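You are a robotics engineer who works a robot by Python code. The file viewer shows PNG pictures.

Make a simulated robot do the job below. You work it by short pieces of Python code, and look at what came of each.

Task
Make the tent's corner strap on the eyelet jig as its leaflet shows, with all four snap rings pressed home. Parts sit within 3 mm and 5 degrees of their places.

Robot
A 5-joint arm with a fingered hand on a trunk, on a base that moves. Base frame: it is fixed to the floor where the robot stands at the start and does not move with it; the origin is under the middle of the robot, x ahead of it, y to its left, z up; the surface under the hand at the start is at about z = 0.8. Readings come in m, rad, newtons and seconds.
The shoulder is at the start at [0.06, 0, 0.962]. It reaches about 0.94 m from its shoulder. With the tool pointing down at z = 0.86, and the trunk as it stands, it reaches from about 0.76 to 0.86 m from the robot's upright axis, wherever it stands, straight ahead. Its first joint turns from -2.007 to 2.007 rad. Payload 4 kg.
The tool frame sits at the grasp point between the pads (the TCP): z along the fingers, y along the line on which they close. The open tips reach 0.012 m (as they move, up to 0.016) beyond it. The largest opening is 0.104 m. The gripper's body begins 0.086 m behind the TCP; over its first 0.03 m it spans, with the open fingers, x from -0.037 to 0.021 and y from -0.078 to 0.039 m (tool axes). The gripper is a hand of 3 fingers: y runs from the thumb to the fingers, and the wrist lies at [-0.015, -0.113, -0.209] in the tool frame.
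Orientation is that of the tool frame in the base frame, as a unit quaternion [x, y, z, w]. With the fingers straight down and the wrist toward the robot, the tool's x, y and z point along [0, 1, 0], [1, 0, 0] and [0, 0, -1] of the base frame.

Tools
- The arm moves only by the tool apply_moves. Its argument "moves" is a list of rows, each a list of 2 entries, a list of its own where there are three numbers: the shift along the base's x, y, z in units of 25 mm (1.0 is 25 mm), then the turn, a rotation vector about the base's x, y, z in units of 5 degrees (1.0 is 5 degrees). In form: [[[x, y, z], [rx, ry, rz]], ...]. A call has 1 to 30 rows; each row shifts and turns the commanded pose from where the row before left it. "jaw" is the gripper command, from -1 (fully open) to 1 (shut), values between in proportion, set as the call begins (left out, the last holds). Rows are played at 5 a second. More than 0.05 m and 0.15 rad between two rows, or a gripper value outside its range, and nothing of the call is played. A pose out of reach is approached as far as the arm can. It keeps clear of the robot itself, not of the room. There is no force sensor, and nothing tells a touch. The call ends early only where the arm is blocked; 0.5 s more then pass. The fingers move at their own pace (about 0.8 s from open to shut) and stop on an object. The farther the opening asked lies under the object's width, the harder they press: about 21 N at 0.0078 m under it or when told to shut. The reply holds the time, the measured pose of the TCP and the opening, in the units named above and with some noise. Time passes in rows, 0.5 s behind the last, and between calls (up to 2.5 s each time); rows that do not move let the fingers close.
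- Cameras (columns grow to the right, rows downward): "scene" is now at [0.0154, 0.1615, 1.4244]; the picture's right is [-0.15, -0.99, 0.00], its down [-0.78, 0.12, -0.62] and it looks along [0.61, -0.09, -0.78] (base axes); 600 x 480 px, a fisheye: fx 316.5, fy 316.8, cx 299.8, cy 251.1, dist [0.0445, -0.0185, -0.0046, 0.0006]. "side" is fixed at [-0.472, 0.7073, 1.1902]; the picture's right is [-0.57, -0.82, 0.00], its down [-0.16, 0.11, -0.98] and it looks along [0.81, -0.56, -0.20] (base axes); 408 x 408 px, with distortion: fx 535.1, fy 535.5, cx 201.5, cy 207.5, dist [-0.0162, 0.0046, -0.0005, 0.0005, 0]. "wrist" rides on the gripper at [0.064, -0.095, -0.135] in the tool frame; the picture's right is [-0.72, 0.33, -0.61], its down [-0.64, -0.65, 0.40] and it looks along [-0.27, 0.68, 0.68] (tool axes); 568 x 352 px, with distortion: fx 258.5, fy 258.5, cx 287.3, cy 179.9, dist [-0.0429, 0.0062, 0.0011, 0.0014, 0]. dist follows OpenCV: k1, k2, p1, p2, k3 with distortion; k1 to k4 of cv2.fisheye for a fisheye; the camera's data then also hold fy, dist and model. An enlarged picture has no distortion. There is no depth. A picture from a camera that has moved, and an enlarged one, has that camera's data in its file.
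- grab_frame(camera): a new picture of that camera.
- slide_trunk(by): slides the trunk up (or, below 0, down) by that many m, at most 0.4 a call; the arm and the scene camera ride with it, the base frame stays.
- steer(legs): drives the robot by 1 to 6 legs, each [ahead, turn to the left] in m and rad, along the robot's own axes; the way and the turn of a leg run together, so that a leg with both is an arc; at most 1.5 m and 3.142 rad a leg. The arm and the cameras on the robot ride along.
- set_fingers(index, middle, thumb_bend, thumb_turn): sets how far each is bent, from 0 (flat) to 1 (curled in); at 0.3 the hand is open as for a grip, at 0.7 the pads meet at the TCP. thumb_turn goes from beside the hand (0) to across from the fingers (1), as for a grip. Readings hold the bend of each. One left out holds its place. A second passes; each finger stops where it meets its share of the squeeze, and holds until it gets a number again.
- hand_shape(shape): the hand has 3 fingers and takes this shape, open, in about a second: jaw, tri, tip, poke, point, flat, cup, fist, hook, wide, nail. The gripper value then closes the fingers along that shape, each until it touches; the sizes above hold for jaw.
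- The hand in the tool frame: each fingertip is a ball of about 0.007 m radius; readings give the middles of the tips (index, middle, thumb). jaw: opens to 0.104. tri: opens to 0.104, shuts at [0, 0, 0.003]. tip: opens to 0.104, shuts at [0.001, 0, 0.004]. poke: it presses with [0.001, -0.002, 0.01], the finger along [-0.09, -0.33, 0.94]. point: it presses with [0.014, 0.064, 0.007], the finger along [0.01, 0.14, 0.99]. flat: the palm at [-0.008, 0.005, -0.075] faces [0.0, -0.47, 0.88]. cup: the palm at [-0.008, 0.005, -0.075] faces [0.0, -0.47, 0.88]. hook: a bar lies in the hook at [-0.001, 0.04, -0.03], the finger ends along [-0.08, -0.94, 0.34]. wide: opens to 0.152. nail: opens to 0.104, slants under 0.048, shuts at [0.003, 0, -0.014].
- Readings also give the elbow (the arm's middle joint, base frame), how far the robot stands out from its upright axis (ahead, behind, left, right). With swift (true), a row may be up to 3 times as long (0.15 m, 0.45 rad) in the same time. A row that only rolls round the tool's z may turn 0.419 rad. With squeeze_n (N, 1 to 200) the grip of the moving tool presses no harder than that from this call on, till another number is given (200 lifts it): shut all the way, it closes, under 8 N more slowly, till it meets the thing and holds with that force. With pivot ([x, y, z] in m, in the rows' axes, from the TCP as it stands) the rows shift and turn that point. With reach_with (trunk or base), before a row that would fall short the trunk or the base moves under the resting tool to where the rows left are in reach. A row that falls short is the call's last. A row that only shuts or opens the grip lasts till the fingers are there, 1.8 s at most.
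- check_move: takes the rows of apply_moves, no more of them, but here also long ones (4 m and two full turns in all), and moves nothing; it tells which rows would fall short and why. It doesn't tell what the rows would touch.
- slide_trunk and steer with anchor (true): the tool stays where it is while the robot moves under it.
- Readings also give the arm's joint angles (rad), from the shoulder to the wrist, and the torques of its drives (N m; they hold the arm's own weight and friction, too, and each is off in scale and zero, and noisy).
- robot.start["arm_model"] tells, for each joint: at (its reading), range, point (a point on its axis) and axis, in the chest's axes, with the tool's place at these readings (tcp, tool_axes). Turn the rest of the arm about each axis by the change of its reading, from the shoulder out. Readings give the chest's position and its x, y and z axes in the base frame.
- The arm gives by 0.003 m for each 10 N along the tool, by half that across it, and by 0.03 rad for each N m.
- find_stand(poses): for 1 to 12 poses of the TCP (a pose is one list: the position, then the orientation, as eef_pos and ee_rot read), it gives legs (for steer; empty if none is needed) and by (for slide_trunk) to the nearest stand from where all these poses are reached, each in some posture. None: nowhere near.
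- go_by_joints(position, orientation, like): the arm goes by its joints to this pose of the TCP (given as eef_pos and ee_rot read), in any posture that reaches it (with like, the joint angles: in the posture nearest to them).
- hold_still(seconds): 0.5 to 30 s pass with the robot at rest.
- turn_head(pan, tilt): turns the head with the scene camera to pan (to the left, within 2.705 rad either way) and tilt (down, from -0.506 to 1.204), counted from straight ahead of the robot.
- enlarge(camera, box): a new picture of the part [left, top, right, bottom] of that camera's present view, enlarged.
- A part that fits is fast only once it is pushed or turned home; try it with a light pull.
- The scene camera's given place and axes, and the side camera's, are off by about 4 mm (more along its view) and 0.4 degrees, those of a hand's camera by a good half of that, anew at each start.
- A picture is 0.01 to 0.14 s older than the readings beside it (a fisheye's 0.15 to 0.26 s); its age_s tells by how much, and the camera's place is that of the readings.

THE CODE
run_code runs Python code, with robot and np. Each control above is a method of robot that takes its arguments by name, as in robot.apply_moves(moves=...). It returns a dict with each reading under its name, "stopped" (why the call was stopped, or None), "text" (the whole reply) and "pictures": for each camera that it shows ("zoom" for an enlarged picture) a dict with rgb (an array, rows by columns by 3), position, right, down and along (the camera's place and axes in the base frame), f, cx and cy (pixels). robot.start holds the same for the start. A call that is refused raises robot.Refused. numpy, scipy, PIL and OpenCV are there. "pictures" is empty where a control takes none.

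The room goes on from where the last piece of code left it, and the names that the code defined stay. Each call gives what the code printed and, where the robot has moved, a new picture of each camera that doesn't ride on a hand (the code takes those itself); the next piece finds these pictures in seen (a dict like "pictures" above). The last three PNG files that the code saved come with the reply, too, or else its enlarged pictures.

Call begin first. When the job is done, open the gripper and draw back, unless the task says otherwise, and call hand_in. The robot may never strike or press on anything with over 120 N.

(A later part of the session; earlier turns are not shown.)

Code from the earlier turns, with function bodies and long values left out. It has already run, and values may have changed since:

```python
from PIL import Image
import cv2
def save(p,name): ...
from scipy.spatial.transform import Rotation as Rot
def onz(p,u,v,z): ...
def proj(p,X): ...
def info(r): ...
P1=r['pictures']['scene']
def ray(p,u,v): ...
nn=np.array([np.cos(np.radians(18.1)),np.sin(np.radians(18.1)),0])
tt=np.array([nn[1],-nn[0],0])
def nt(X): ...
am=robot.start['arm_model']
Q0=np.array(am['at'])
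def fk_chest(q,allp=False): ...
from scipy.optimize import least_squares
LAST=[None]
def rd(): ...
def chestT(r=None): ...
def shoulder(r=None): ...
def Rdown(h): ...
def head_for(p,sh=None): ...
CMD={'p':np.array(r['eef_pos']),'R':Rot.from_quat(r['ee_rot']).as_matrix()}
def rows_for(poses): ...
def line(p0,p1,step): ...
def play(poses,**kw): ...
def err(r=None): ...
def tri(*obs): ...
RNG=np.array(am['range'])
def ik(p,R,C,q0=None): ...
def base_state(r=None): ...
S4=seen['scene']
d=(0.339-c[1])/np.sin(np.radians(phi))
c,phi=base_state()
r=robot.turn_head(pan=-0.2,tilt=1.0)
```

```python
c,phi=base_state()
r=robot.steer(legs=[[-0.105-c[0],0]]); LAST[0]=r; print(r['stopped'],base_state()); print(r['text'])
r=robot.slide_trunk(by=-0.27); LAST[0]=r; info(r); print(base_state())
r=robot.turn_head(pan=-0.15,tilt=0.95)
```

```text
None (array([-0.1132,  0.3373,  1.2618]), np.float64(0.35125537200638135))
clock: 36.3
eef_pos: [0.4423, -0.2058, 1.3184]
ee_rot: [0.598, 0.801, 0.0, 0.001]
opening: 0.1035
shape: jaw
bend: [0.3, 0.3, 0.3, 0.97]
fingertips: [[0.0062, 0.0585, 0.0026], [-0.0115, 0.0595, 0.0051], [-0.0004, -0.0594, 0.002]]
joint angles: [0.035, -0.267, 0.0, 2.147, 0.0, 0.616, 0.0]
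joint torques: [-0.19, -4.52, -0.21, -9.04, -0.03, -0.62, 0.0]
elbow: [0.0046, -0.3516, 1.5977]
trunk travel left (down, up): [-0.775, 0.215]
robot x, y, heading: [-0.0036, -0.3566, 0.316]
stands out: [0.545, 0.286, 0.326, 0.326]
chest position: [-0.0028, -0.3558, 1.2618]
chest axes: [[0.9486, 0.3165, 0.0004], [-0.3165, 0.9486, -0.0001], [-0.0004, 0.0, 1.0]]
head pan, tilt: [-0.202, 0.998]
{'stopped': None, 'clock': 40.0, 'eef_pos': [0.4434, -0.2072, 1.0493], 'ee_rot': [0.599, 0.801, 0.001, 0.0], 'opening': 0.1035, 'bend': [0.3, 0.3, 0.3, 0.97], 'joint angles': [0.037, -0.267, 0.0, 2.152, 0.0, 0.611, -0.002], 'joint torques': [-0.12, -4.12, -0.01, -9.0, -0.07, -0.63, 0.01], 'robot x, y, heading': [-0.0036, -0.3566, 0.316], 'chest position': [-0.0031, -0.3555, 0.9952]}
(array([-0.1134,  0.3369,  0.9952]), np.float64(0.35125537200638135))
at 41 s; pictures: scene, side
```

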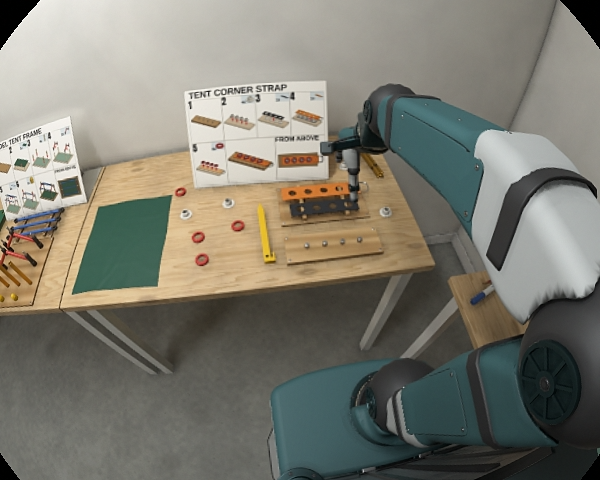

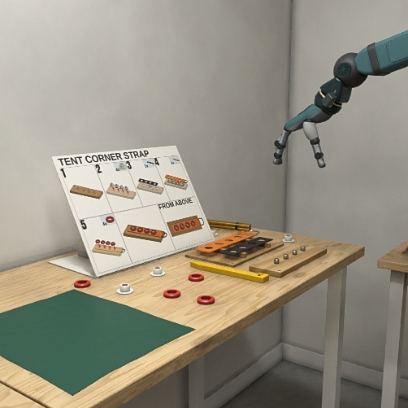

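```python
def sync():
    r=rd(); CMD['p']=np.array(r['eef_pos']); CMD['R']=Rot.from_quat(r['ee_rot']).as_matrix(); return r
def goto(p,step=0.025,Rf=None,settle=0,**kw):
    Rf=Rf or (lambda x: Rdown(head_for(x)))
    ps=line(CMD['p'],np.array(p,float),step)
    poses=[(x,Rf(x)) for x in ps]
    poses+= [poses[-1]]*settle
    return play(poses,**kw)
def jaw(v,n=3,**kw):
    return play([(CMD['p'],CMD['R'])]*n,jaw=float(v),**kw)
def W(n,t,z): return n*nn+t*tt+np.array([0,0,z])
sync()
r=goto(W(0.40,0.32,0.93)); print(err()); info(r)
TIPS={}
for shp in ['jaw','tri','tip','nail']:
    r=robot.hand_shape(shape=shp); print(shp,r['opening'],r['bend'],r['fingertips'])
    for v in (0.0,0.3,0.6,1.0):
        r=jaw(v,n=4); print('  ',v,r['opening'],r['bend'],r['fingertips'])
        if v==0.6:
            TIPS[shp]=robot.grab_frame(camera='wrist')['pictures']['wrist']
im=np.vstack([np.hstack([TIPS['jaw']['rgb'],TIPS['tri']['rgb']]),np.hstack([TIPS['tip']['rgb'],TIPS['nail']['rgb']])]); Image.fromarray(im).save('a.png')
```

```text
(array([-2.0228,  0.5945, -0.1   ]), array([0.1343, 0.1857, 0.1171]))
{'stopped': None, 'clock': 43.2, 'eef_pos': [0.4776, -0.1793, 0.9299], 'ee_rot': [0.585, 0.811, 0.0, -0.002], 'opening': 0.1036, 'bend': [0.3, 0.3, 0.3, 0.97], 'joint angles': [-0.002, 0.01, 0.0, 2.244, 0.0, 0.244, 0.003], 'joint torques': [-0.91, -7.85, 0.03, -8.28, -0.05, -0.5, 0.03], 'robot x, y, heading': [-0.0036, -0.3566, 0.316], 'chest position': [-0.0033, -0.3555, 0.9952]}
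jaw 0.1036 [0.3, 0.3, 0.3, 0.97] [[0.0062, 0.0585, 0.0026], [-0.0115, 0.0595, 0.0051], [-0.0004, -0.0594, 0.002]]
   0.0 0.0519 [0.5, 0.5, 0.5, 1.0] [[0.006, 0.0326, 0.0046], [-0.0107, 0.033, 0.0031], [-0.0004, -0.0329, 0.0029]]
   0.3 0.0364 [0.56, 0.56, 0.56, 1.0] [[0.0064, 0.0242, 0.0037], [-0.0112, 0.025, 0.0037], [0.0004, -0.0254, 0.0021]]
   0.6 0.0213 [0.62, 0.62, 0.62, 1.0] [[0.0069, 0.0167, 0.004], [-0.0116, 0.0178, 0.0024], [-0.0002, -0.0183, 0.0023]]
   1.0 0.0 [0.71, 0.71, 0.71, 1.0] [[0.0056, 0.0027, 0.0045], [-0.0125, 0.0018, 0.0023], [-0.002, -0.002, 0.0016]]
tri 0.0983 [0.32, 0.34, 0.32, 0.97] [[0.0082, 0.0546, 0.0041], [-0.0092, 0.0536, 0.0061], [0.0005, -0.0537, 0.0026]]
   0.0 0.0513 [0.5, 0.51, 0.5, 1.0] [[0.0085, 0.0337, 0.0047], [-0.0093, 0.0318, 0.0045], [-0.0004, -0.0342, 0.0029]]
   0.3 0.0357 [0.56, 0.56, 0.56, 1.0] [[0.0079, 0.0254, 0.0045], [-0.0091, 0.0249, 0.0042], [0.0, -0.0262, 0.0029]]
   0.6 0.0193 [0.62, 0.62, 0.62, 1.0] [[0.0082, 0.0166, 0.0048], [-0.0086, 0.0174, 0.0028], [0.0001, -0.0178, 0.0035]]
   1.0 0.0 [0.7, 0.73, 0.73, 1.0] [[0.0063, 0.0054, 0.0036], [-0.0123, -0.0028, 0.001], [-0.001, 0.0017, -0.0002]]
tip 0.0962 [0.33, 0.92, 0.32, 1.0] [[0.0016, 0.0533, 0.004], [-0.009, -0.0049, -0.0451], [-0.0001, -0.0541, 0.003]]
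   0.0 0.0505 [0.5, 0.93, 0.51, 1.0] [[0.0006, 0.0328, 0.0039], [-0.0093, -0.0032, -0.0466], [0.0002, -0.0346, 0.0031]]
   0.3 0.0388 [0.56, 0.93, 0.55, 1.0] [[-0.0003, 0.0252, 0.004], [-0.0093, -0.0032, -0.0466], [-0.0004, -0.0254, 0.0027]]
   0.6 0.0176 [0.61, 0.93, 0.63, 1.0] [[0.0001, 0.0177, 0.004], [-0.0093, -0.0032, -0.0466], [-0.0005, -0.0182, 0.0034]]
   1.0 0.0 [0.71, 0.97, 0.7, 1.0] [[0.0015, 0.0021, 0.0039], [-0.0096, -0.0042, -0.0544], [-0.002, -0.0065, 0.0018]]
nail 0.0914 [0.33, 0.93, 0.34, 0.98] [[0.0001, 0.0546, 0.0032], [-0.0088, -0.0048, -0.0483], [-0.0004, -0.0543, 0.0028]]
   0.0 0.053 [0.56, 0.93, 0.38, 1.0] [[0.0, 0.0335, -0.0108], [-0.0088, -0.0048, -0.0483], [0.0003, -0.0342, -0.012]]
   0.3 0.036 [0.67, 0.93, 0.46, 1.0] [[0.0024, 0.025, -0.0139], [-0.0088, -0.0048, -0.0483], [0.0024, -0.0256, -0.0143]]
   0.6 0.0219 [0.72, 0.93, 0.5, 1.0] [[0.003, 0.0183, -0.0139], [-0.0088, -0.0048, -0.0483], [0.0013, -0.0189, -0.0149]]
   1.0 0.0003 [0.77, 0.96, 0.51, 1.0] [[0.0036, 0.0032, -0.0144], [-0.0092, -0.004, -0.0513], [0.0018, -0.0055, -0.0149]]
at 75 s; pictures: scene, side, a.png
```

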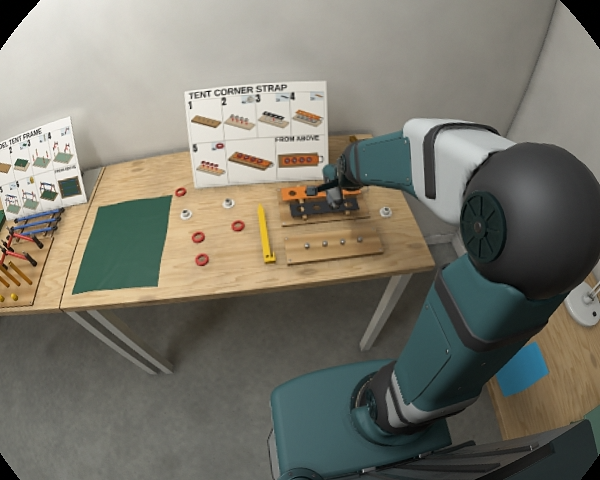

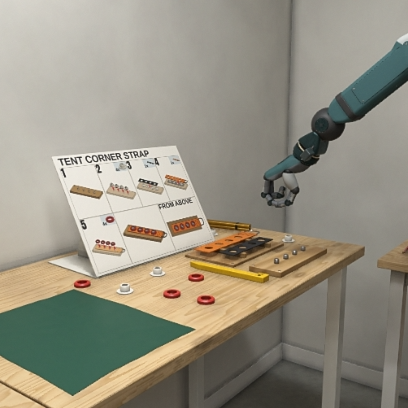

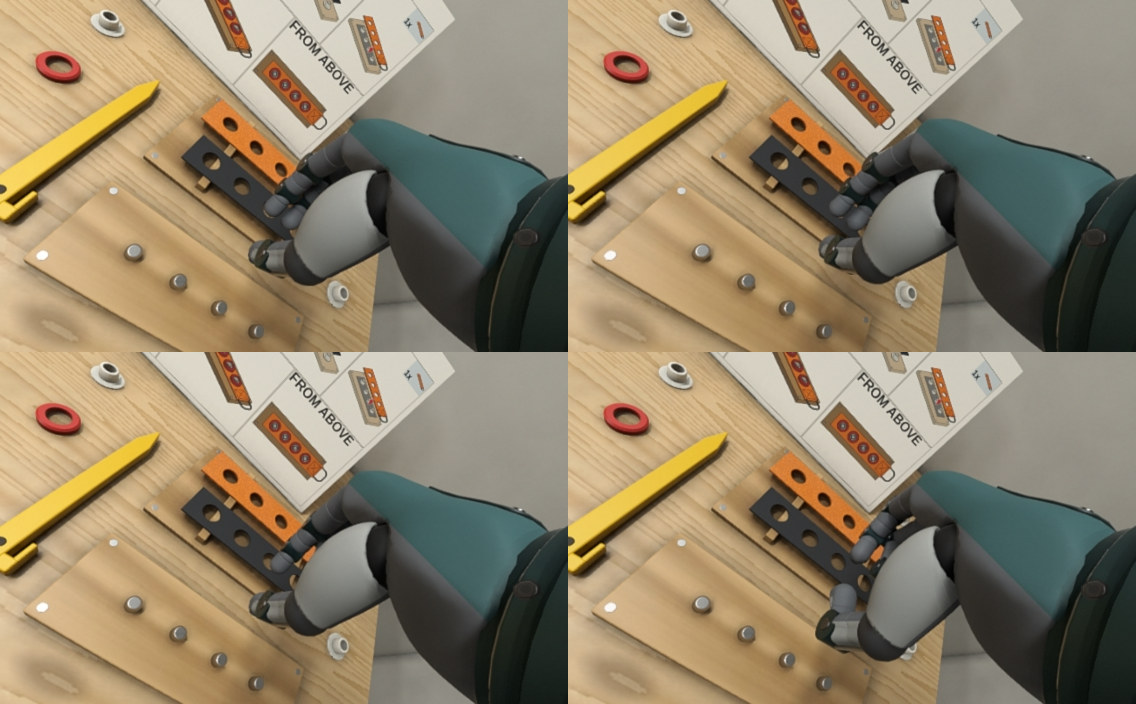

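```python
r=robot.hand_shape(shape='tri'); r=jaw(0.3)
def projd(p,X):
    d=np.array(X,float)-p['position']; c=np.array([d@p['right'],d@p['down'],d@p['along']])
    K=np.array([[p['f'],0,p['cx']],[0,p.get('fy',p['f']),p['cy']],[0,0,1.]])
    if p.get('model')=='fisheye':
        return cv2.fisheye.projectPoints(c.reshape(1,1,3),np.zeros(3),np.zeros(3),K,np.array(p['dist'],float))[0].ravel()
    if p.get('dist') is not None:
        return cv2.projectPoints(c.reshape(1,1,3),np.zeros(3),np.zeros(3),K,np.array(p['dist'],float))[0].ravel()
    return proj(p,X)
def zoom(cam,X,half,fr=None):
    fr=fr or robot.grab_frame(camera=cam)['pictures'][cam]
    u,v=projd(fr,X); H,Wd=fr['rgb'].shape[:2]
    hx=half; hy=half*H/Wd if cam=='wrist' else half
    u=np.clip(u,hx,Wd-hx); v=np.clip(v,hy,H-hy)
    box=[int(round(u-hx)),int(round(v-hy)),int(round(u+hx)),int(round(v+hy))]
    r=robot.enlarge(camera=cam,box=box); return r['pictures']['zoom']
Z1=zoom('scene',[0.444,-0.1966,0.815],55); save(Z1,'a.png')
Z2=zoom('side',[0.444,-0.1966,0.815],40); save(Z2,'b.png')
Z3=zoom('wrist',[0.444,-0.1966,0.815],100); save(Z3,'c.png')
for z in (Z1,Z2,Z3): print(z['rgb'].shape,z['f'],z['cx'],z['cy'])
```

```text
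(600, 600, 3) 1674.5 122.1 344.7
(408, 408, 3) 2725.6 -252.2 -43.2
(351, 568, 3) 692.8 553.7 -129.0
at 79 s; pictures: scene, side, a.png, b.png, c.png
```

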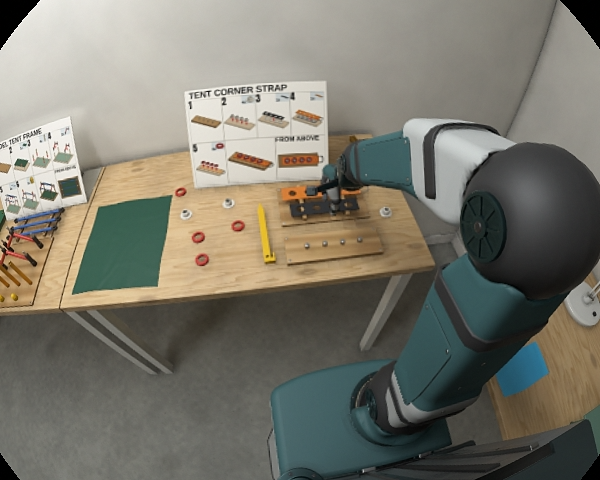

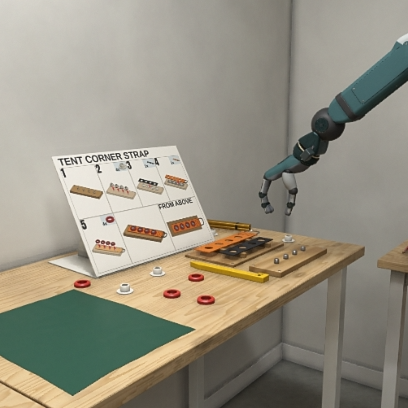

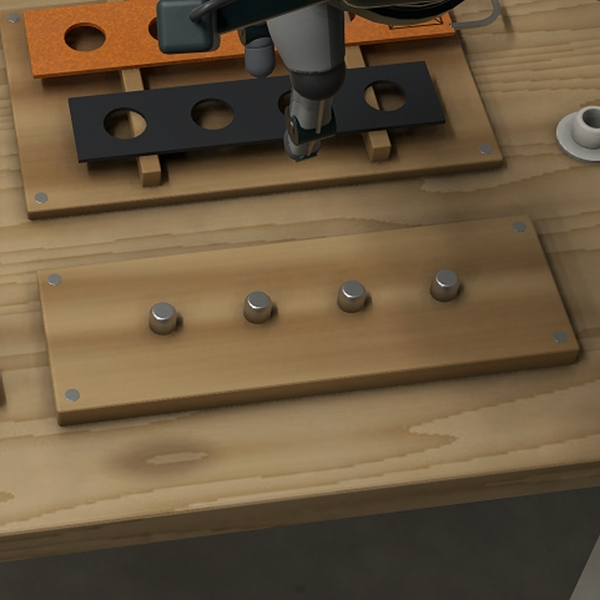

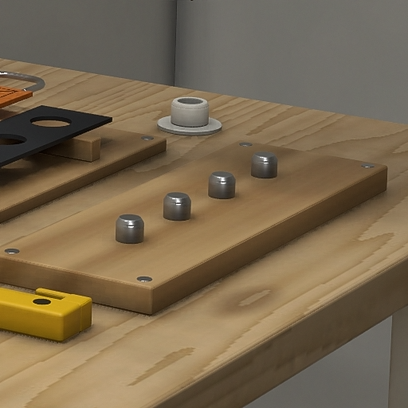

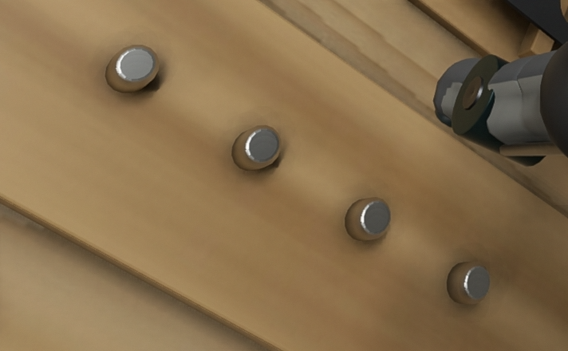

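```python
a=[(163,312),(258,301),(352,290),(446,279)]; b=[(129,218),(177,196),(222,175),(264,156)]; c=[(136,63),(262,144),(375,215),(476,281)]
for i in range(4):
    X,e=tri((Z1,*a[i]),(Z2,*b[i]),(Z3,*c[i])); X2,e2=tri((Z2,*b[i]),(Z3,*c[i])); X3,e3=tri((Z1,*a[i]),(Z3,*c[i]))
    print(nt(X),e,nt(X2),e2,nt(X3),e3, nt(onz(Z3,*c[i],0.822)))
Z4=zoom('side',[0.45,0.18,0.805],34); save(Z4,'a.png')
Z5=zoom('side',[0.57,-0.12,0.815],40); save(Z5,'b.png')
Z6=zoom('scene',[0.45,0.15,0.805],50); save(Z6,'c.png')
```

```text
[0.3662 0.2605 0.8203] [4.4977 1.5488 4.8092] [0.3674 0.2591 0.8225] [2.6304 2.6304] [0.3738 0.2611 0.8041] [3.1171 3.1171] [0.37  0.258 0.822]
[0.3664 0.3066 0.8198] [4.2803 1.9783 4.8622] [0.3675 0.3051 0.8222] [2.8713 2.8713] [0.3762 0.3101 0.7992] [1.6625 1.6625] [0.3702 0.304  0.822 ]
[0.3668 0.3528 0.8193] [4.2423 2.4494 5.0744] [0.3679 0.3511 0.8219] [3.2176 3.2176] [0.3772 0.359  0.7981] [0.1248 0.1248] [0.3708 0.3497 0.822 ]
[0.3673 0.3995 0.8183] [4.0068 2.5608 4.697 ] [0.3682 0.3976 0.8209] [3.056 3.056] [0.3757 0.4065 0.8011] [0.9306 0.9306] [0.3707 0.3956 0.822 ]
at 79 s; pictures: a.png, b.png, c.png
```

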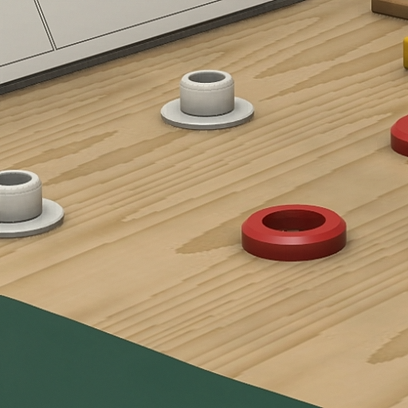

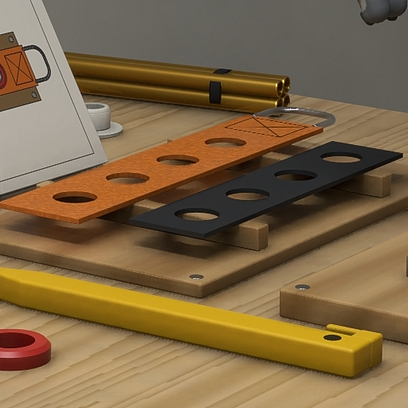

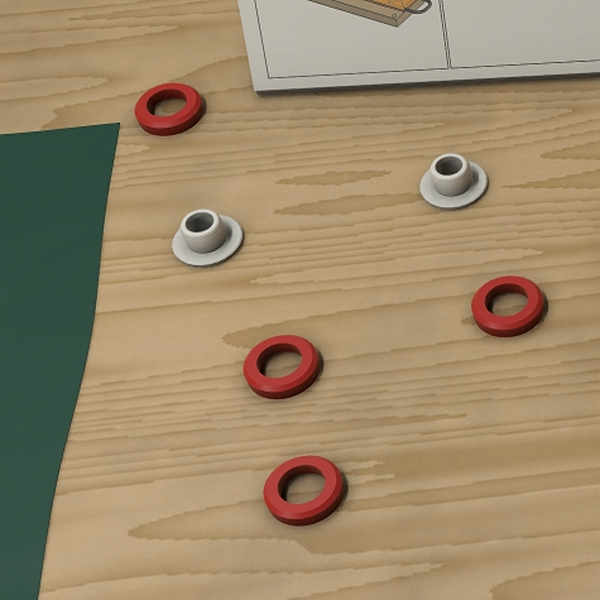

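```python
PSUM=Q0[1]+Q0[3]+Q0[5]
def qsolve(p,pitch=0,roll=0,C=None):
    C=CH[0] if C is None else C
    def mk(x): return np.array([x[0],x[1],0,x[2],0,PSUM+pitch-x[1]-x[2],roll])
    s=least_squares(lambda x:(C@fk_chest(mk(x)))[:3,3]-p,[0,0.3,1.9])
    q=mk(s.x); return q,(C@fk_chest(q))[:3,:3],np.linalg.norm(s.fun)
CH=[chestT()]
ST={'pitch':0.,'roll':0.}
def go(p,pitch=0.,roll=0.,step=0.025,astep=0.09,settle=0,**kw):
    p=np.array(p,float)
    n=max(1,int(np.ceil(max(np.linalg.norm(p-CMD['p'])/step,(abs(pitch-ST['pitch'])+abs(roll-ST['roll']))/astep))))
    poses=[]
    for i in range(1,n+1):
        a=i/n; x=CMD['p']+(p-CMD['p'])*a
        q,R,e=qsolve(x,ST['pitch']+(pitch-ST['pitch'])*a,ST['roll']+(roll-ST['roll'])*a)
        bad=[j for j in (0,1,3,5,6) if not RNG[j,0]+0.005<q[j]<RNG[j,1]-0.005]
        if e>1e-4 or bad: raise RuntimeError(f'unreachable {nt(x)} {q} {bad}')
        poses.append((x,R))
    poses+=[poses[-1]]*settle
    r=play(poses,**kw); ST['pitch'],ST['roll']=pitch,roll
    return r
def wr(): return robot.grab_frame(camera='wrist')['pictures']['wrist']
CAL=[]
plan=[(0.40,0.32,0.93,0,0),(0.38,0.28,0.87,0,0),(0.38,0.38,0.87,0,0),(0.44,0.33,0.88,0,0),(0.42,0.33,0.90,0.3,0),(0.40,0.36,0.88,0.3,0.4),(0.40,0.30,0.88,0.3,-0.4),(0.46,0.33,0.90,-0.2,0),(0.46,0.38,0.90,-0.1,0.45),(0.44,0.28,0.90,-0.1,-0.45),(0.42,0.42,0.95,0.1,0.2),(0.42,0.22,0.95,0.1,-0.2),(0.42,0.33,0.93,0,0)]
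for (n_,t_,z_,pi_,ro_) in plan:
    r=go(W(n_,t_,z_),pi_,ro_,settle=2)
    f=wr(); CAL.append(dict(f=f,r=r,cp=CMD['p'].copy(),cR=CMD['R'].copy())); print(err())
im=np.vstack([np.hstack([cv2.resize(CAL[i*3+j]['f']['rgb'],(426,264)) for j in range(3)]) for i in range(4)]); Image.fromarray(im).save('a.png')
```

```text
(array([-2.0228,  0.6945,  0.1   ]), array([0.1333, 0.1945, 0.1206]))
(array([-1.8854, -1.7126, -0.8   ]), array([-0.0975,  0.0709,  0.0301]))
(array([ 0.147 ,  0.9389, -1.4   ]), array([0.1322, 0.3468, 0.0862]))
(array([-0.5501,  0.0726, -1.2   ]), array([-0.093 ,  0.077 ,  0.1496]))
(array([-1.2398, -0.2139, -1.    ]), array([-0.0686,  0.0782, -0.0207]))
(array([-1.0498,  0.5151, -2.6   ]), array([-0.0604, -0.0526,  0.1678]))
(array([-0.6092, -0.9159,  0.7   ]), array([-0.1449,  0.1497,  0.0876]))
(array([-1.6605,  0.059 , -1.    ]), array([ 0.0451,  0.3147, -0.1253]))
(array([-0.3943, -0.2152, -2.3   ]), array([-0.2082,  0.001 ,  0.144 ]))
(array([-0.7163, -0.7532, -1.3   ]), array([-0.198 ,  0.186 ,  0.0884]))
(array([-1.7007, -0.4675, -0.3   ]), array([-0.058 ,  0.2505, -0.028 ]))
(array([-2.7654, -0.4706, -1.    ]), array([0.1   , 0.0069, 0.1618]))
(array([-1.3398,  0.0861, -1.5   ]), array([0.0433, 0.2613, 0.1926]))
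at 103 s; pictures: scene, side, a.png
```

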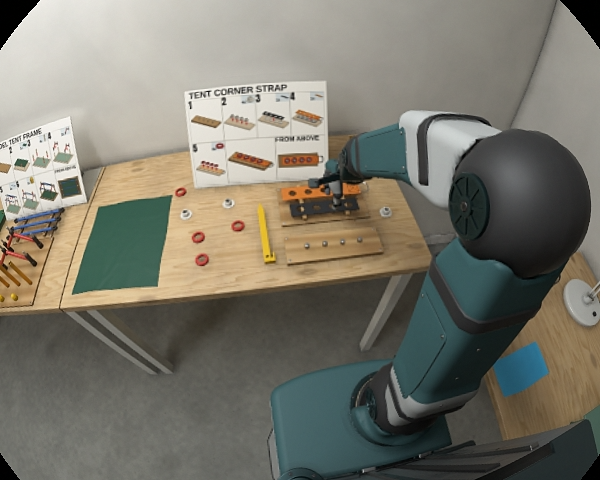

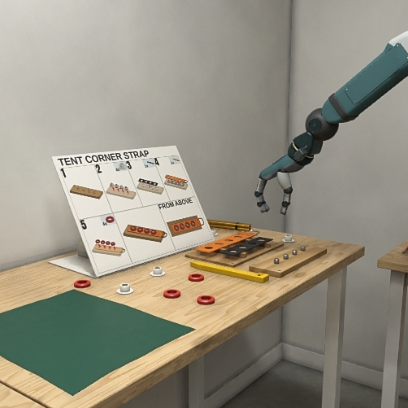

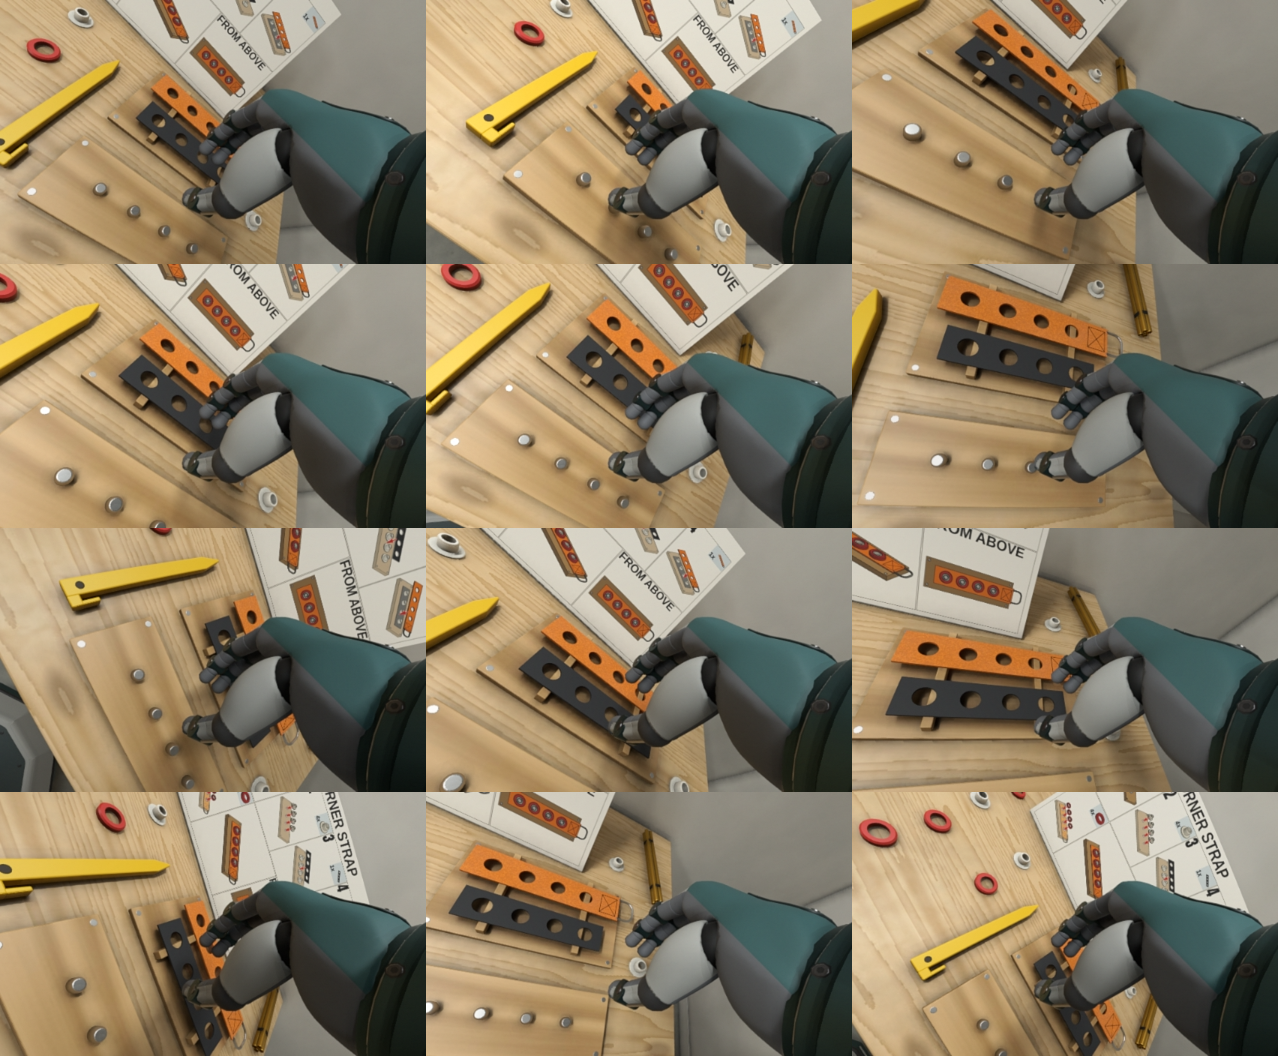

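```python
def projN(p,X):
    X=np.asarray(X,float).reshape(-1,3)
    d=X-p['position']; c=np.stack([d@p['right'],d@p['down'],d@p['along']],1)
    x=c[:,0]/c[:,2]; y=c[:,1]/c[:,2]; fy=p.get('fy',p['f'])
    if p.get('model')=='fisheye':
        k=p['dist']; r_=np.hypot(x,y)+1e-12; th=np.arctan(r_); td=th*(1+k[0]*th**2+k[1]*th**4+k[2]*th**6+k[3]*th**8); x=x*td/r_; y=y*td/r_
    elif p.get('dist') is not None:
        k1,k2,p1,p2,k3=p['dist']; r2=x*x+y*y; s=1+k1*r2+k2*r2**2+k3*r2**3
        x,y=x*s+2*p1*x*y+p2*(r2+2*x*x), y*s+p1*(r2+2*y*y)+2*p2*x*y
    return np.stack([p['cx']+p['f']*x,p['cy']+fy*y],1)
def rect(p,n0,t0,z,hn,ht,res=0.0002):
    ts=np.arange(-ht,ht+1e-9,res)+t0; ns=n0-np.arange(-hn,hn+1e-9,res)
    TT,NN=np.meshgrid(ts,ns)
    X=NN[...,None]*nn+TT[...,None]*tt+np.array([0,0,z])
    uv=projN(p,X).reshape(*TT.shape,2).astype(np.float32)
    im=cv2.remap(np.ascontiguousarray(p['rgb']),uv[...,0],uv[...,1],cv2.INTER_CUBIC,borderMode=cv2.BORDER_CONSTANT)
    return im,ns,ts
f0=CAL[0]['f']
im,ns,ts=rect(f0,0.47,0.30,0.812,0.16,0.17,0.0004)
im2,ns,ts=rect(CAL[5]['f'],0.47,0.30,0.812,0.16,0.17,0.0004)
Image.fromarray(np.hstack([im,im2])).save('a.png'); print(ns[0],ts[0],im.shape)
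```

```text
0.63 0.12999999999999998 (801, 851, 3)
at 103 s; pictures: a.png
```

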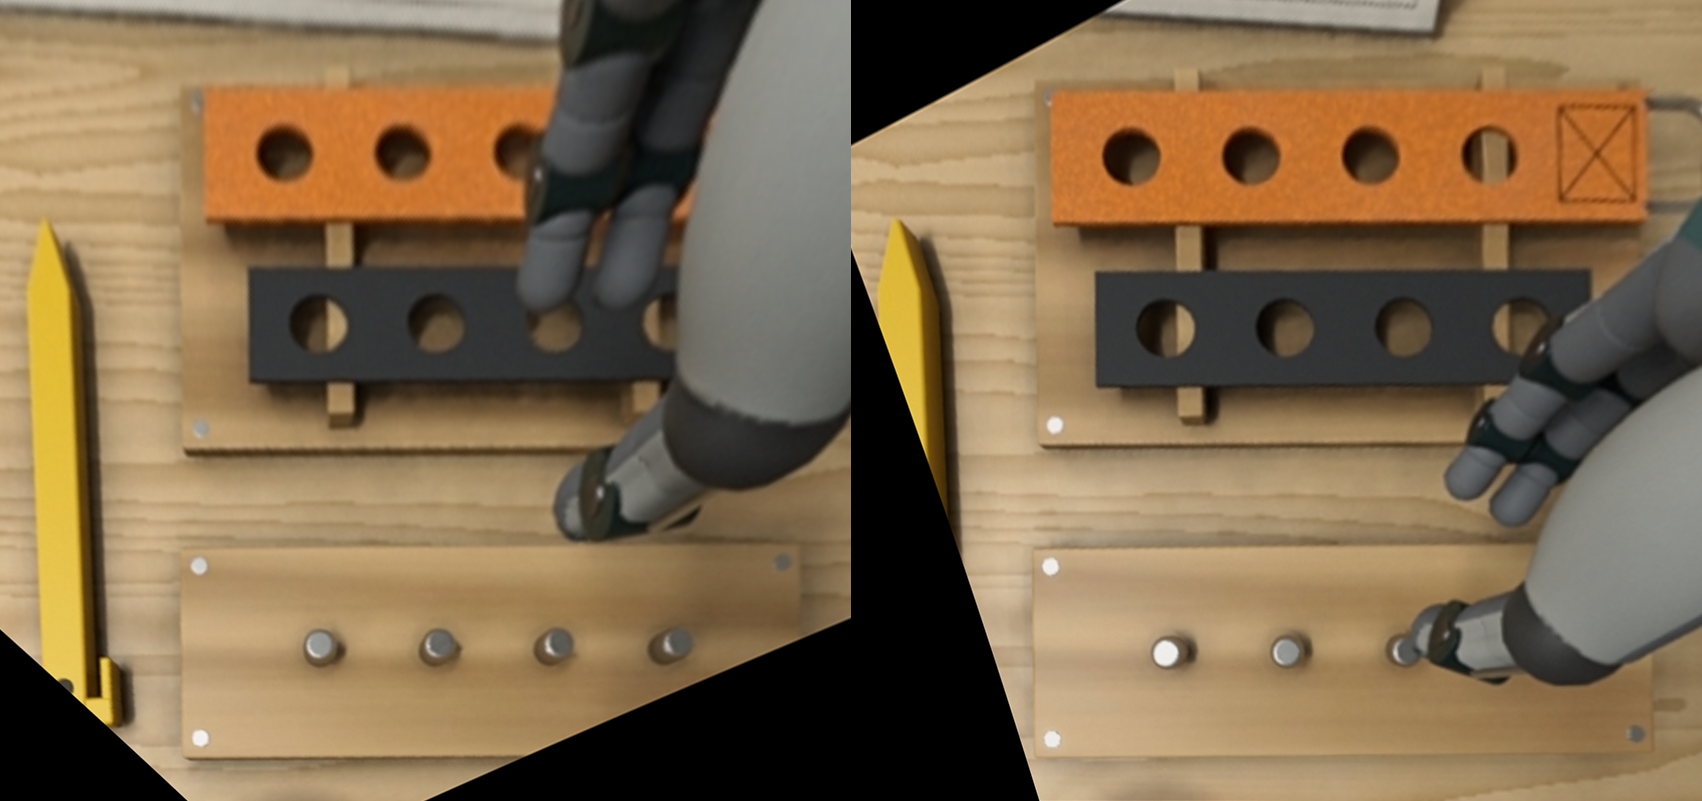

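```python
from scipy import ndimage as ndi
FE={'s0':(0.4036,0.2096,0.812),'s1':(0.335,0.210,0.812),'s2':(0.405,0.443,0.812),'s3':(0.336,0.444,0.812),'s4':(0.459,0.210,0.809),'s5':(0.460,0.443,0.809)}
for i in range(4): FE['p%d'%i]=(0.370,0.258+0.046*i,0.822)
def graydisc(p,n0,t0,z,amin,amax):
    im,ns,ts=rect(p,n0,t0,z,0.010,0.010,0.0002)
    f=im.astype(float)+1; sat=(f[...,0]-f[...,2])/f[...,0]
    m=(sat<0.2)&(f.sum(2)>90)
    m=ndi.binary_opening(m,iterations=2)
    lab,k=ndi.label(m); best=None
    for j in range(1,k+1):
        mm=ndi.binary_fill_holes(lab==j); a=mm.sum()*0.04
        if mm[0].any() or mm[-1].any() or mm[:,0].any() or mm[:,-1].any(): continue
        if not amin<a<amax: continue
        ys,xs=np.nonzero(mm); ev=np.linalg.eigvalsh(np.cov(xs,ys))
        if ev[1]/ev[0]>1.5: continue
        best=(xs.mean(),ys.mean(),a)
    if (im.sum(2)==0).mean()>0.25: best=None
    im=im.copy()
    if best is None: return None,im
    cv2.circle(im,(int(round(best[0])),int(round(best[1]))),2,(255,0,0),-1)
    X=W(ns[0]-best[1]*0.0002,ts[0]+best[0]*0.0002,z)
    return (projN(p,X)[0],best[2],nt(X)),im
OBS=[]; rows=[]
for i,c in enumerate(CAL):
    row=[]
    for k,(n0,t0,z) in FE.items():
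        o,im=graydisc(c['f'],n0,t0,z,*((20,55) if k[0]=='s' else (55,125)))
        if o is not None: OBS.append((i,k,o[0]))
        row.append(im)
    rows.append(np.hstack(row))
Image.fromarray(np.vstack(rows)).save('a.png'); print(len(OBS))
```

```text
56
at 103 s; pictures: a.png
```

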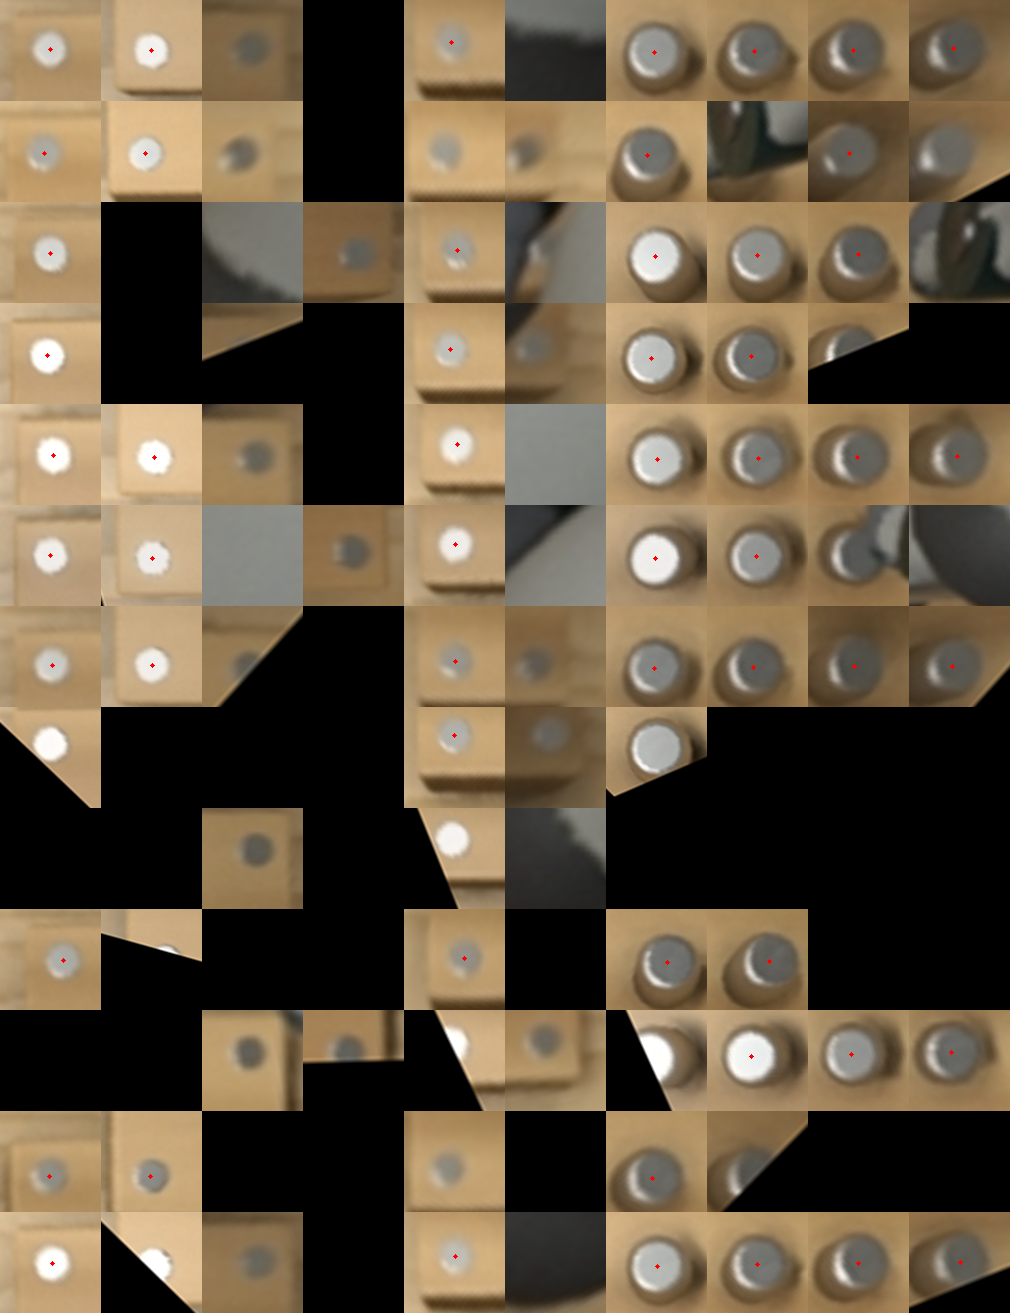

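```python
def toolT(r):
    T=np.eye(4); T[:3,:3]=Rot.from_quat(r['ee_rot']).as_matrix(); T[:3,3]=r['eef_pos']; return T
def camT(f):
    T=np.eye(4); T[:3,:3]=Rot.from_matrix(np.array([f['right'],f['down'],f['along']]).T).as_matrix(); T[:3,3]=f['position']; return T
Es=[np.linalg.inv(toolT(c['r']))@camT(c['f']) for c in CAL]
print(np.array([e[:3,3] for e in Es])*1000)
E0=np.eye(4); E0[:3,3]=np.mean([e[:3,3] for e in Es],0); E0[:3,:3]=Rot.from_matrix([e[:3,:3] for e in Es]).mean().as_matrix()
off=np.mean([np.array(c['r']['eef_pos'])-c['cp'] for c in CAL],0)
offR=Rot.from_matrix([Rot.from_quat(c['r']['ee_rot']).as_matrix()@c['cR'].T for c in CAL]).mean()
print('off',off*1000,np.degrees(offR.as_rotvec()))
def se3(x):
    T=np.eye(4); T[:3,:3]=Rot.from_rotvec(x[3:6]).as_matrix(); T[:3,3]=x[:3]; return T
def withT(f,T):
    g=dict(f); g['position']=T[:3,3]; g['right'],g['down'],g['along']=T[:3,0],T[:3,1],T[:3,2]; return g
keys=sorted({k for _,k,_ in OBS})
def BA(mode):
    Ts=[]
    for c in CAL:
        Tm=camT(c['f'])@np.linalg.inv(E0)
        Tc=np.eye(4); Tc[:3,:3]=offR.as_matrix()@c['cR']; Tc[:3,3]=c['cp']+off
        if mode=='meas': Ts.append(Tm)
        elif mode=='cmd': Ts.append(Tc)
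        else:
            T=np.eye(4); T[:3,3]=(Tm[:3,3]+Tc[:3,3])/2; T[:3,:3]=Rot.from_matrix([Tm[:3,:3],Tc[:3,:3]]).mean().as_matrix(); Ts.append(T)
    def f(x):
        E=se3(x[:6])@E0; P=x[6:].reshape(-1,3); res=[]
        for i,k,uv in OBS:
            res+=list(projN(withT(CAL[i]['f'],Ts[i]@E),P[keys.index(k)])[0]-uv)
        return np.r_[res,x[:3]/0.003*0.6,x[3:6]/0.004*0.6]
    x0=np.r_[np.zeros(6),np.array([W(*FE[k]) for k in keys]).ravel()]
    s=least_squares(f,x0,x_scale=0.001)
    print(mode,'rms',np.sqrt(np.mean(s.fun[:-6]**2)),'dE',s.x[:3]*1000,np.degrees(s.x[3:6]))
    for k,P in zip(keys,s.x[6:].reshape(-1,3)): print('   ',k,nt(P))
    return s
for m in ('meas','cmd','mix'): s=BA(m)
```

```text
[[  63.4909  -92.3248 -135.7791]
 [  64.0051  -92.2513 -136.7161]
 [  64.4306  -95.5014 -137.775 ]
 [  63.7724  -94.1894 -136.1242]
 [  62.3528  -93.6429 -136.2891]
 [  63.0875  -93.8522 -136.7329]
 [  62.9313  -93.0367 -135.8281]
 [  62.8919  -92.712  -137.0306]
 [  64.0339  -94.651  -137.0539]
 [  60.6829  -94.9807 -136.0399]
 [  63.8176  -93.3357 -135.4956]
 [  63.6544  -95.1242 -135.7952]
 [  64.5514  -94.933  -136.4919]]
off [-1.2144 -0.1833 -1.0462] [-0.0365  0.145   0.0811]
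meas rms 0.9175040400695913 dE [-2.1716 -0.6815 -3.5161] [-0.0652 -0.0096  0.1097]
    p0 [0.3689 0.2598 0.8248]
    p1 [0.3691 0.3058 0.8256]
    p2 [0.3697 0.3519 0.8239]
    p3 [0.3698 0.3975 0.8247]
    s0 [0.4034 0.2117 0.8147]
    s1 [0.3344 0.2117 0.8133]
    s4 [0.4621 0.2116 0.8094]
cmd rms 0.9429159774794064 dE [-1.4668 -3.0452 -2.9485] [ 0.0602  0.4497 -0.1683]
    p0 [0.3664 0.2586 0.8229]
    p1 [0.3664 0.3048 0.8238]
    p2 [0.3671 0.3509 0.8231]
    p3 [0.3673 0.3964 0.8237]
    s0 [0.4009 0.2098 0.813 ]
    s1 [0.3311 0.2106 0.8154]
    s4 [0.4609 0.2088 0.8056]
mix rms 0.7074895868814269 dE [-1.8404 -1.8655 -3.1697] [ 0.0012  0.2233 -0.0306]
    p0 [0.3676 0.2592 0.8239]
    p1 [0.3677 0.3053 0.8248]
    p2 [0.3684 0.3514 0.8235]
    p3 [0.3685 0.3969 0.8242]
    s0 [0.4021 0.2108 0.8139]
    s1 [0.3327 0.2111 0.8144]
    s4 [0.4614 0.2103 0.8076]
at 103 s; pictures: none, as the robot has not moved
```

```python
for i in range(5):
    r=robot.grab_frame(camera='wrist'); f=r['pictures']['wrist']
    o,_=graydisc(f,*FE['p1'],55,125)
    print(r.get('eef_pos'),f['position'],f['along'],o[0] if o else None,r.get('clock'))
    r=rd(); print('   ',r['eef_pos'],r['ee_rot'],r['joint angles'])
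print(CAL[-1]['r']['eef_pos'],CAL[-1]['f']['position'],CMD['p']+off)
for i in range(3):
    r=jaw(0.3,n=1); f=wr(); o,_=graydisc(f,*FE['p1'],55,125); print(r['eef_pos'],f['position'],o[0])
```

```text
None [ 0.3912 -0.1497  1.0655] [ 0.7314 -0.0549 -0.6797] [157.2267 295.3898] None
    [0.5004, -0.1832, 0.9284] [0.593, 0.805, -0.001, -0.002] [0.021, 0.061, 0.0, 2.189, 0.0, 0.25, 0.0]
None [ 0.3912 -0.1498  1.0655] [ 0.7314 -0.0549 -0.6797] [156.6154 294.7392] None
    [0.5004, -0.1832, 0.9285] [0.593, 0.805, -0.001, -0.002] [0.021, 0.061, 0.0, 2.189, 0.0, 0.25, 0.0]
None [ 0.3912 -0.1498  1.0655] [ 0.7314 -0.0549 -0.6797] [156.5275 294.7186] None
    [0.5004, -0.1832, 0.9284] [0.593, 0.805, -0.001, -0.002] [0.021, 0.061, 0.0, 2.189, 0.0, 0.25, 0.0]
None [ 0.3912 -0.1498  1.0655] [ 0.7314 -0.0549 -0.6797] [156.5935 294.6999] None
    [0.5004, -0.1832, 0.9284] [0.593, 0.805, -0.001, -0.002] [0.021, 0.061, 0.0, 2.189, 0.0, 0.25, 0.0]
None [ 0.3912 -0.1498  1.0655] [ 0.7314 -0.0549 -0.6797] [156.6209 294.7588] None
    [0.5004, -0.1832, 0.9284] [0.593, 0.805, -0.001, -0.002] [0.021, 0.061, 0.0, 2.189, 0.0, 0.25, 0.0]
[0.5004, -0.1831, 0.9285] [ 0.3912 -0.1497  1.0655] [ 0.5005 -0.1834  0.929 ]
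[0.5004, -0.1832, 0.9284] [ 0.3912 -0.1498  1.0655] [156.5746 294.7338]
[0.5004, -0.1832, 0.9284] [ 0.3912 -0.1498  1.0655] [156.5908 294.7243]
[0.5004, -0.1832, 0.9284] [ 0.3912 -0.1498  1.0655] [156.5841 294.7261]
at 106 s; pictures: scene, side
```

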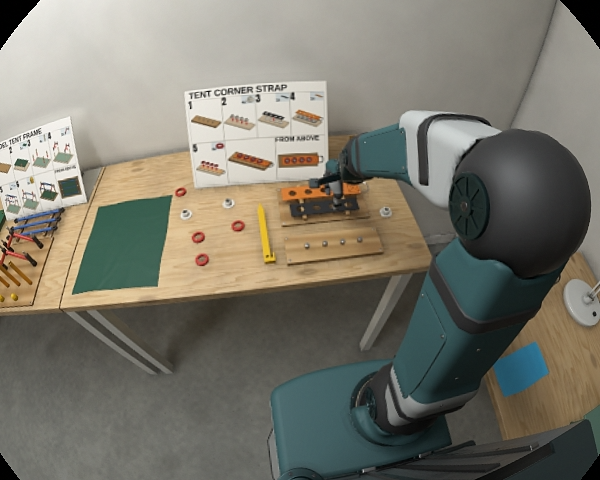

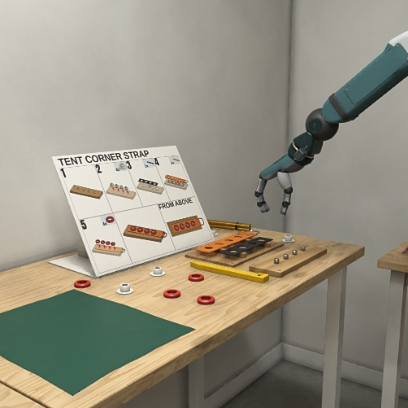

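```python
CMD['p']=CMD['p']+off; CMD['R']=offR.as_matrix()@CMD['R']
CAL0=CAL; CAL=[]
plan=[(0.40,0.32,0.93,0,0),(0.38,0.28,0.87,0,0),(0.37,0.36,0.86,0,0),(0.38,0.40,0.88,0,0),(0.42,0.33,0.90,0.3,0),(0.40,0.38,0.88,0.3,0.4),(0.40,0.30,0.88,0.3,-0.4),(0.40,0.33,0.88,-0.15,0),(0.40,0.38,0.88,0.0,0.4),(0.40,0.28,0.88,0.0,-0.4),(0.42,0.36,0.90,0.55,0),(0.40,0.36,0.93,0.1,0.2),(0.40,0.28,0.93,0.1,-0.2),(0.38,0.33,0.88,0,0)]
for (n_,t_,z_,pi_,ro_) in plan:
    r=go(W(n_,t_,z_),pi_,ro_,settle=2); r=robot.hold_still(seconds=1.0); LAST[0]=r
    f=wr(); CAL.append(dict(f=f,r=r,cp=CMD['p'].copy(),cR=CMD['R'].copy()))
OBS=[]
for i,c in enumerate(CAL):
    for k,(n0,t0,z) in FE.items():
        o,im=graydisc(c['f'],n0,t0,z,*((15,55) if k[0]=='s' else (55,125)))
        if o is not None and (im.sum(2)==0).mean()<0.1: OBS.append((i,k,o[0]))
Es=[np.linalg.inv(toolT(c['r']))@camT(c['f']) for c in CAL]
E0=np.eye(4); E0[:3,3]=np.mean([e[:3,3] for e in Es],0); E0[:3,:3]=Rot.from_matrix([e[:3,:3] for e in Es]).mean().as_matrix()
for c,e in zip(CAL,Es):
    Tm=camT(c['f'])@np.linalg.inv(E0)
    print((e[:3,3]-E0[:3,3])*1000,(np.array(c['r']['eef_pos'])-c['cp'])*1000,(Tm[:3,3]-c['cp'])*1000,np.degrees(Rot.from_matrix(Tm[:3,:3]@c['cR'].T).as_rotvec()))
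off=np.mean([np.array(c['r']['eef_pos'])-c['cp'] for c in CAL],0)
offR=Rot.from_matrix([Rot.from_quat(c['r']['ee_rot']).as_matrix()@c['cR'].T for c in CAL]).mean()
print('off',off*1000,np.degrees(offR.as_rotvec()),E0[:3,3],len(OBS))
keys=sorted({k for _,k,_ in OBS})
for m in ('meas','cmd','mix'): s=BA(m)
```

```text
[0.4887 0.1605 0.7071] [-1.7228  1.3945 -0.2   ] [-1.7417  1.4926 -0.826 ] [ 0.0867 -0.0282  0.1069]
[-1.4764 -0.4842  0.6596] [ 0.3146  1.2874 -0.2   ] [ 0.4106  0.08   -0.9531] [ 0.1566 -0.019   0.0655]
[-0.1105  0.5131  0.6345] [-1.7343  1.0354 -0.2   ] [-1.32    0.9563 -0.8939] [-0.0248 -0.0656  0.2498]
[-0.6056  1.3706  0.4644] [-3.2665  0.1492  0.9   ] [-1.4454 -0.0568  0.6393] [ 0.072  -0.0189  0.045 ]
[-0.77    0.488  -0.9124] [-2.4398 -0.6139 -0.5   ] [-1.4184 -1.3834  0.3405] [-0.062  -0.1244  0.1347]
[ 1.2955 -0.0564 -1.136 ] [-1.3633  0.1254  0.    ] [-0.7921  0.543   1.4545] [-0.0965 -0.1288  0.0102]
[-0.8772 -2.3287 -0.5924] [-0.9092 -0.0159  0.5   ] [-2.0615 -1.9101  1.7826] [ 0.0871 -0.1392  0.0148]
[0.3754 1.4913 1.1649] [-2.4295 -0.0004  1.1   ] [-1.1022  0.7162  0.0562] [ 0.0549 -0.1466 -0.0258]
[ 1.2667 -0.0146 -0.0778] [-2.3633 -1.0746  0.4   ] [-2.7246  0.0855  0.4872] [ 0.1089  0.0824 -0.0143]
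[-1.5793 -1.4906  0.2008] [-3.2957 -0.1262  0.1   ] [-3.1565 -1.8723  0.4435] [ 0.1709 -0.0918  0.2045]
[ 0.6723  0.5466 -1.4048] [-2.8601 -0.5984  0.6   ] [-2.1218  0.6161  1.3766] [ 0.0416 -0.1906  0.0341]
[ 0.9221  1.211  -0.1125] [-3.6498  0.2151  1.1   ] [-2.2648  1.4077  1.2223] [-0.0667  0.0712  0.3459]
[ 0.2818 -1.199  -0.7444] [-1.6957 -1.1262  1.1   ] [-2.6838 -1.1458  2.0013] [-0.0651 -0.0798  0.2357]
[ 0.1165 -0.2075  1.1492] [-3.0192  1.0131  0.6   ] [-3.491   1.0252 -0.7291] [0.0069 0.1022 0.259 ]
off [-2.1739  0.1189  0.3786] [ 0.0307 -0.0699  0.1144] [ 0.0633 -0.0934 -0.1363] 80
meas rms 0.7018449766472551 dE [-2.3713 -0.5891 -3.241 ] [ 0.1792 -0.1659  0.1684]
    p0 [0.3691 0.2601 0.8249]
    p1 [0.3693 0.3061 0.8242]
    p2 [0.3694 0.3521 0.8251]
    p3 [0.3698 0.3987 0.8242]
    s0 [0.4036 0.212  0.8145]
    s1 [0.3343 0.2124 0.815 ]
    s3 [0.3349 0.4458 0.8159]
    s4 [0.4623 0.2116 0.8079]
cmd rms 0.868002159526696 dE [-0.671  -2.2509 -3.0541] [ 0.5947 -0.1354 -0.1007]
    p0 [0.3664 0.2583 0.8254]
    p1 [0.3669 0.3042 0.8249]
    p2 [0.3671 0.3504 0.8249]
    p3 [0.3677 0.3966 0.8246]
    s0 [0.4003 0.2102 0.8154]
    s1 [0.3314 0.2109 0.8167]
    s3 [0.3342 0.4474 0.8113]
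    s4 [0.459  0.2092 0.808 ]
mix rms 0.5115987965791453 dE [-1.5419 -1.3804 -3.0343] [ 0.403  -0.1562  0.0301]
    p0 [0.3677 0.2593 0.8251]
    p1 [0.3681 0.3052 0.8246]
    p2 [0.3682 0.3512 0.825 ]
    p3 [0.3687 0.3976 0.8244]
    s0 [0.4019 0.2112 0.815 ]
    s1 [0.3328 0.2117 0.8159]
    s3 [0.3346 0.4466 0.8136]
    s4 [0.4606 0.2105 0.8079]
at 145 s; pictures: scene, side
```

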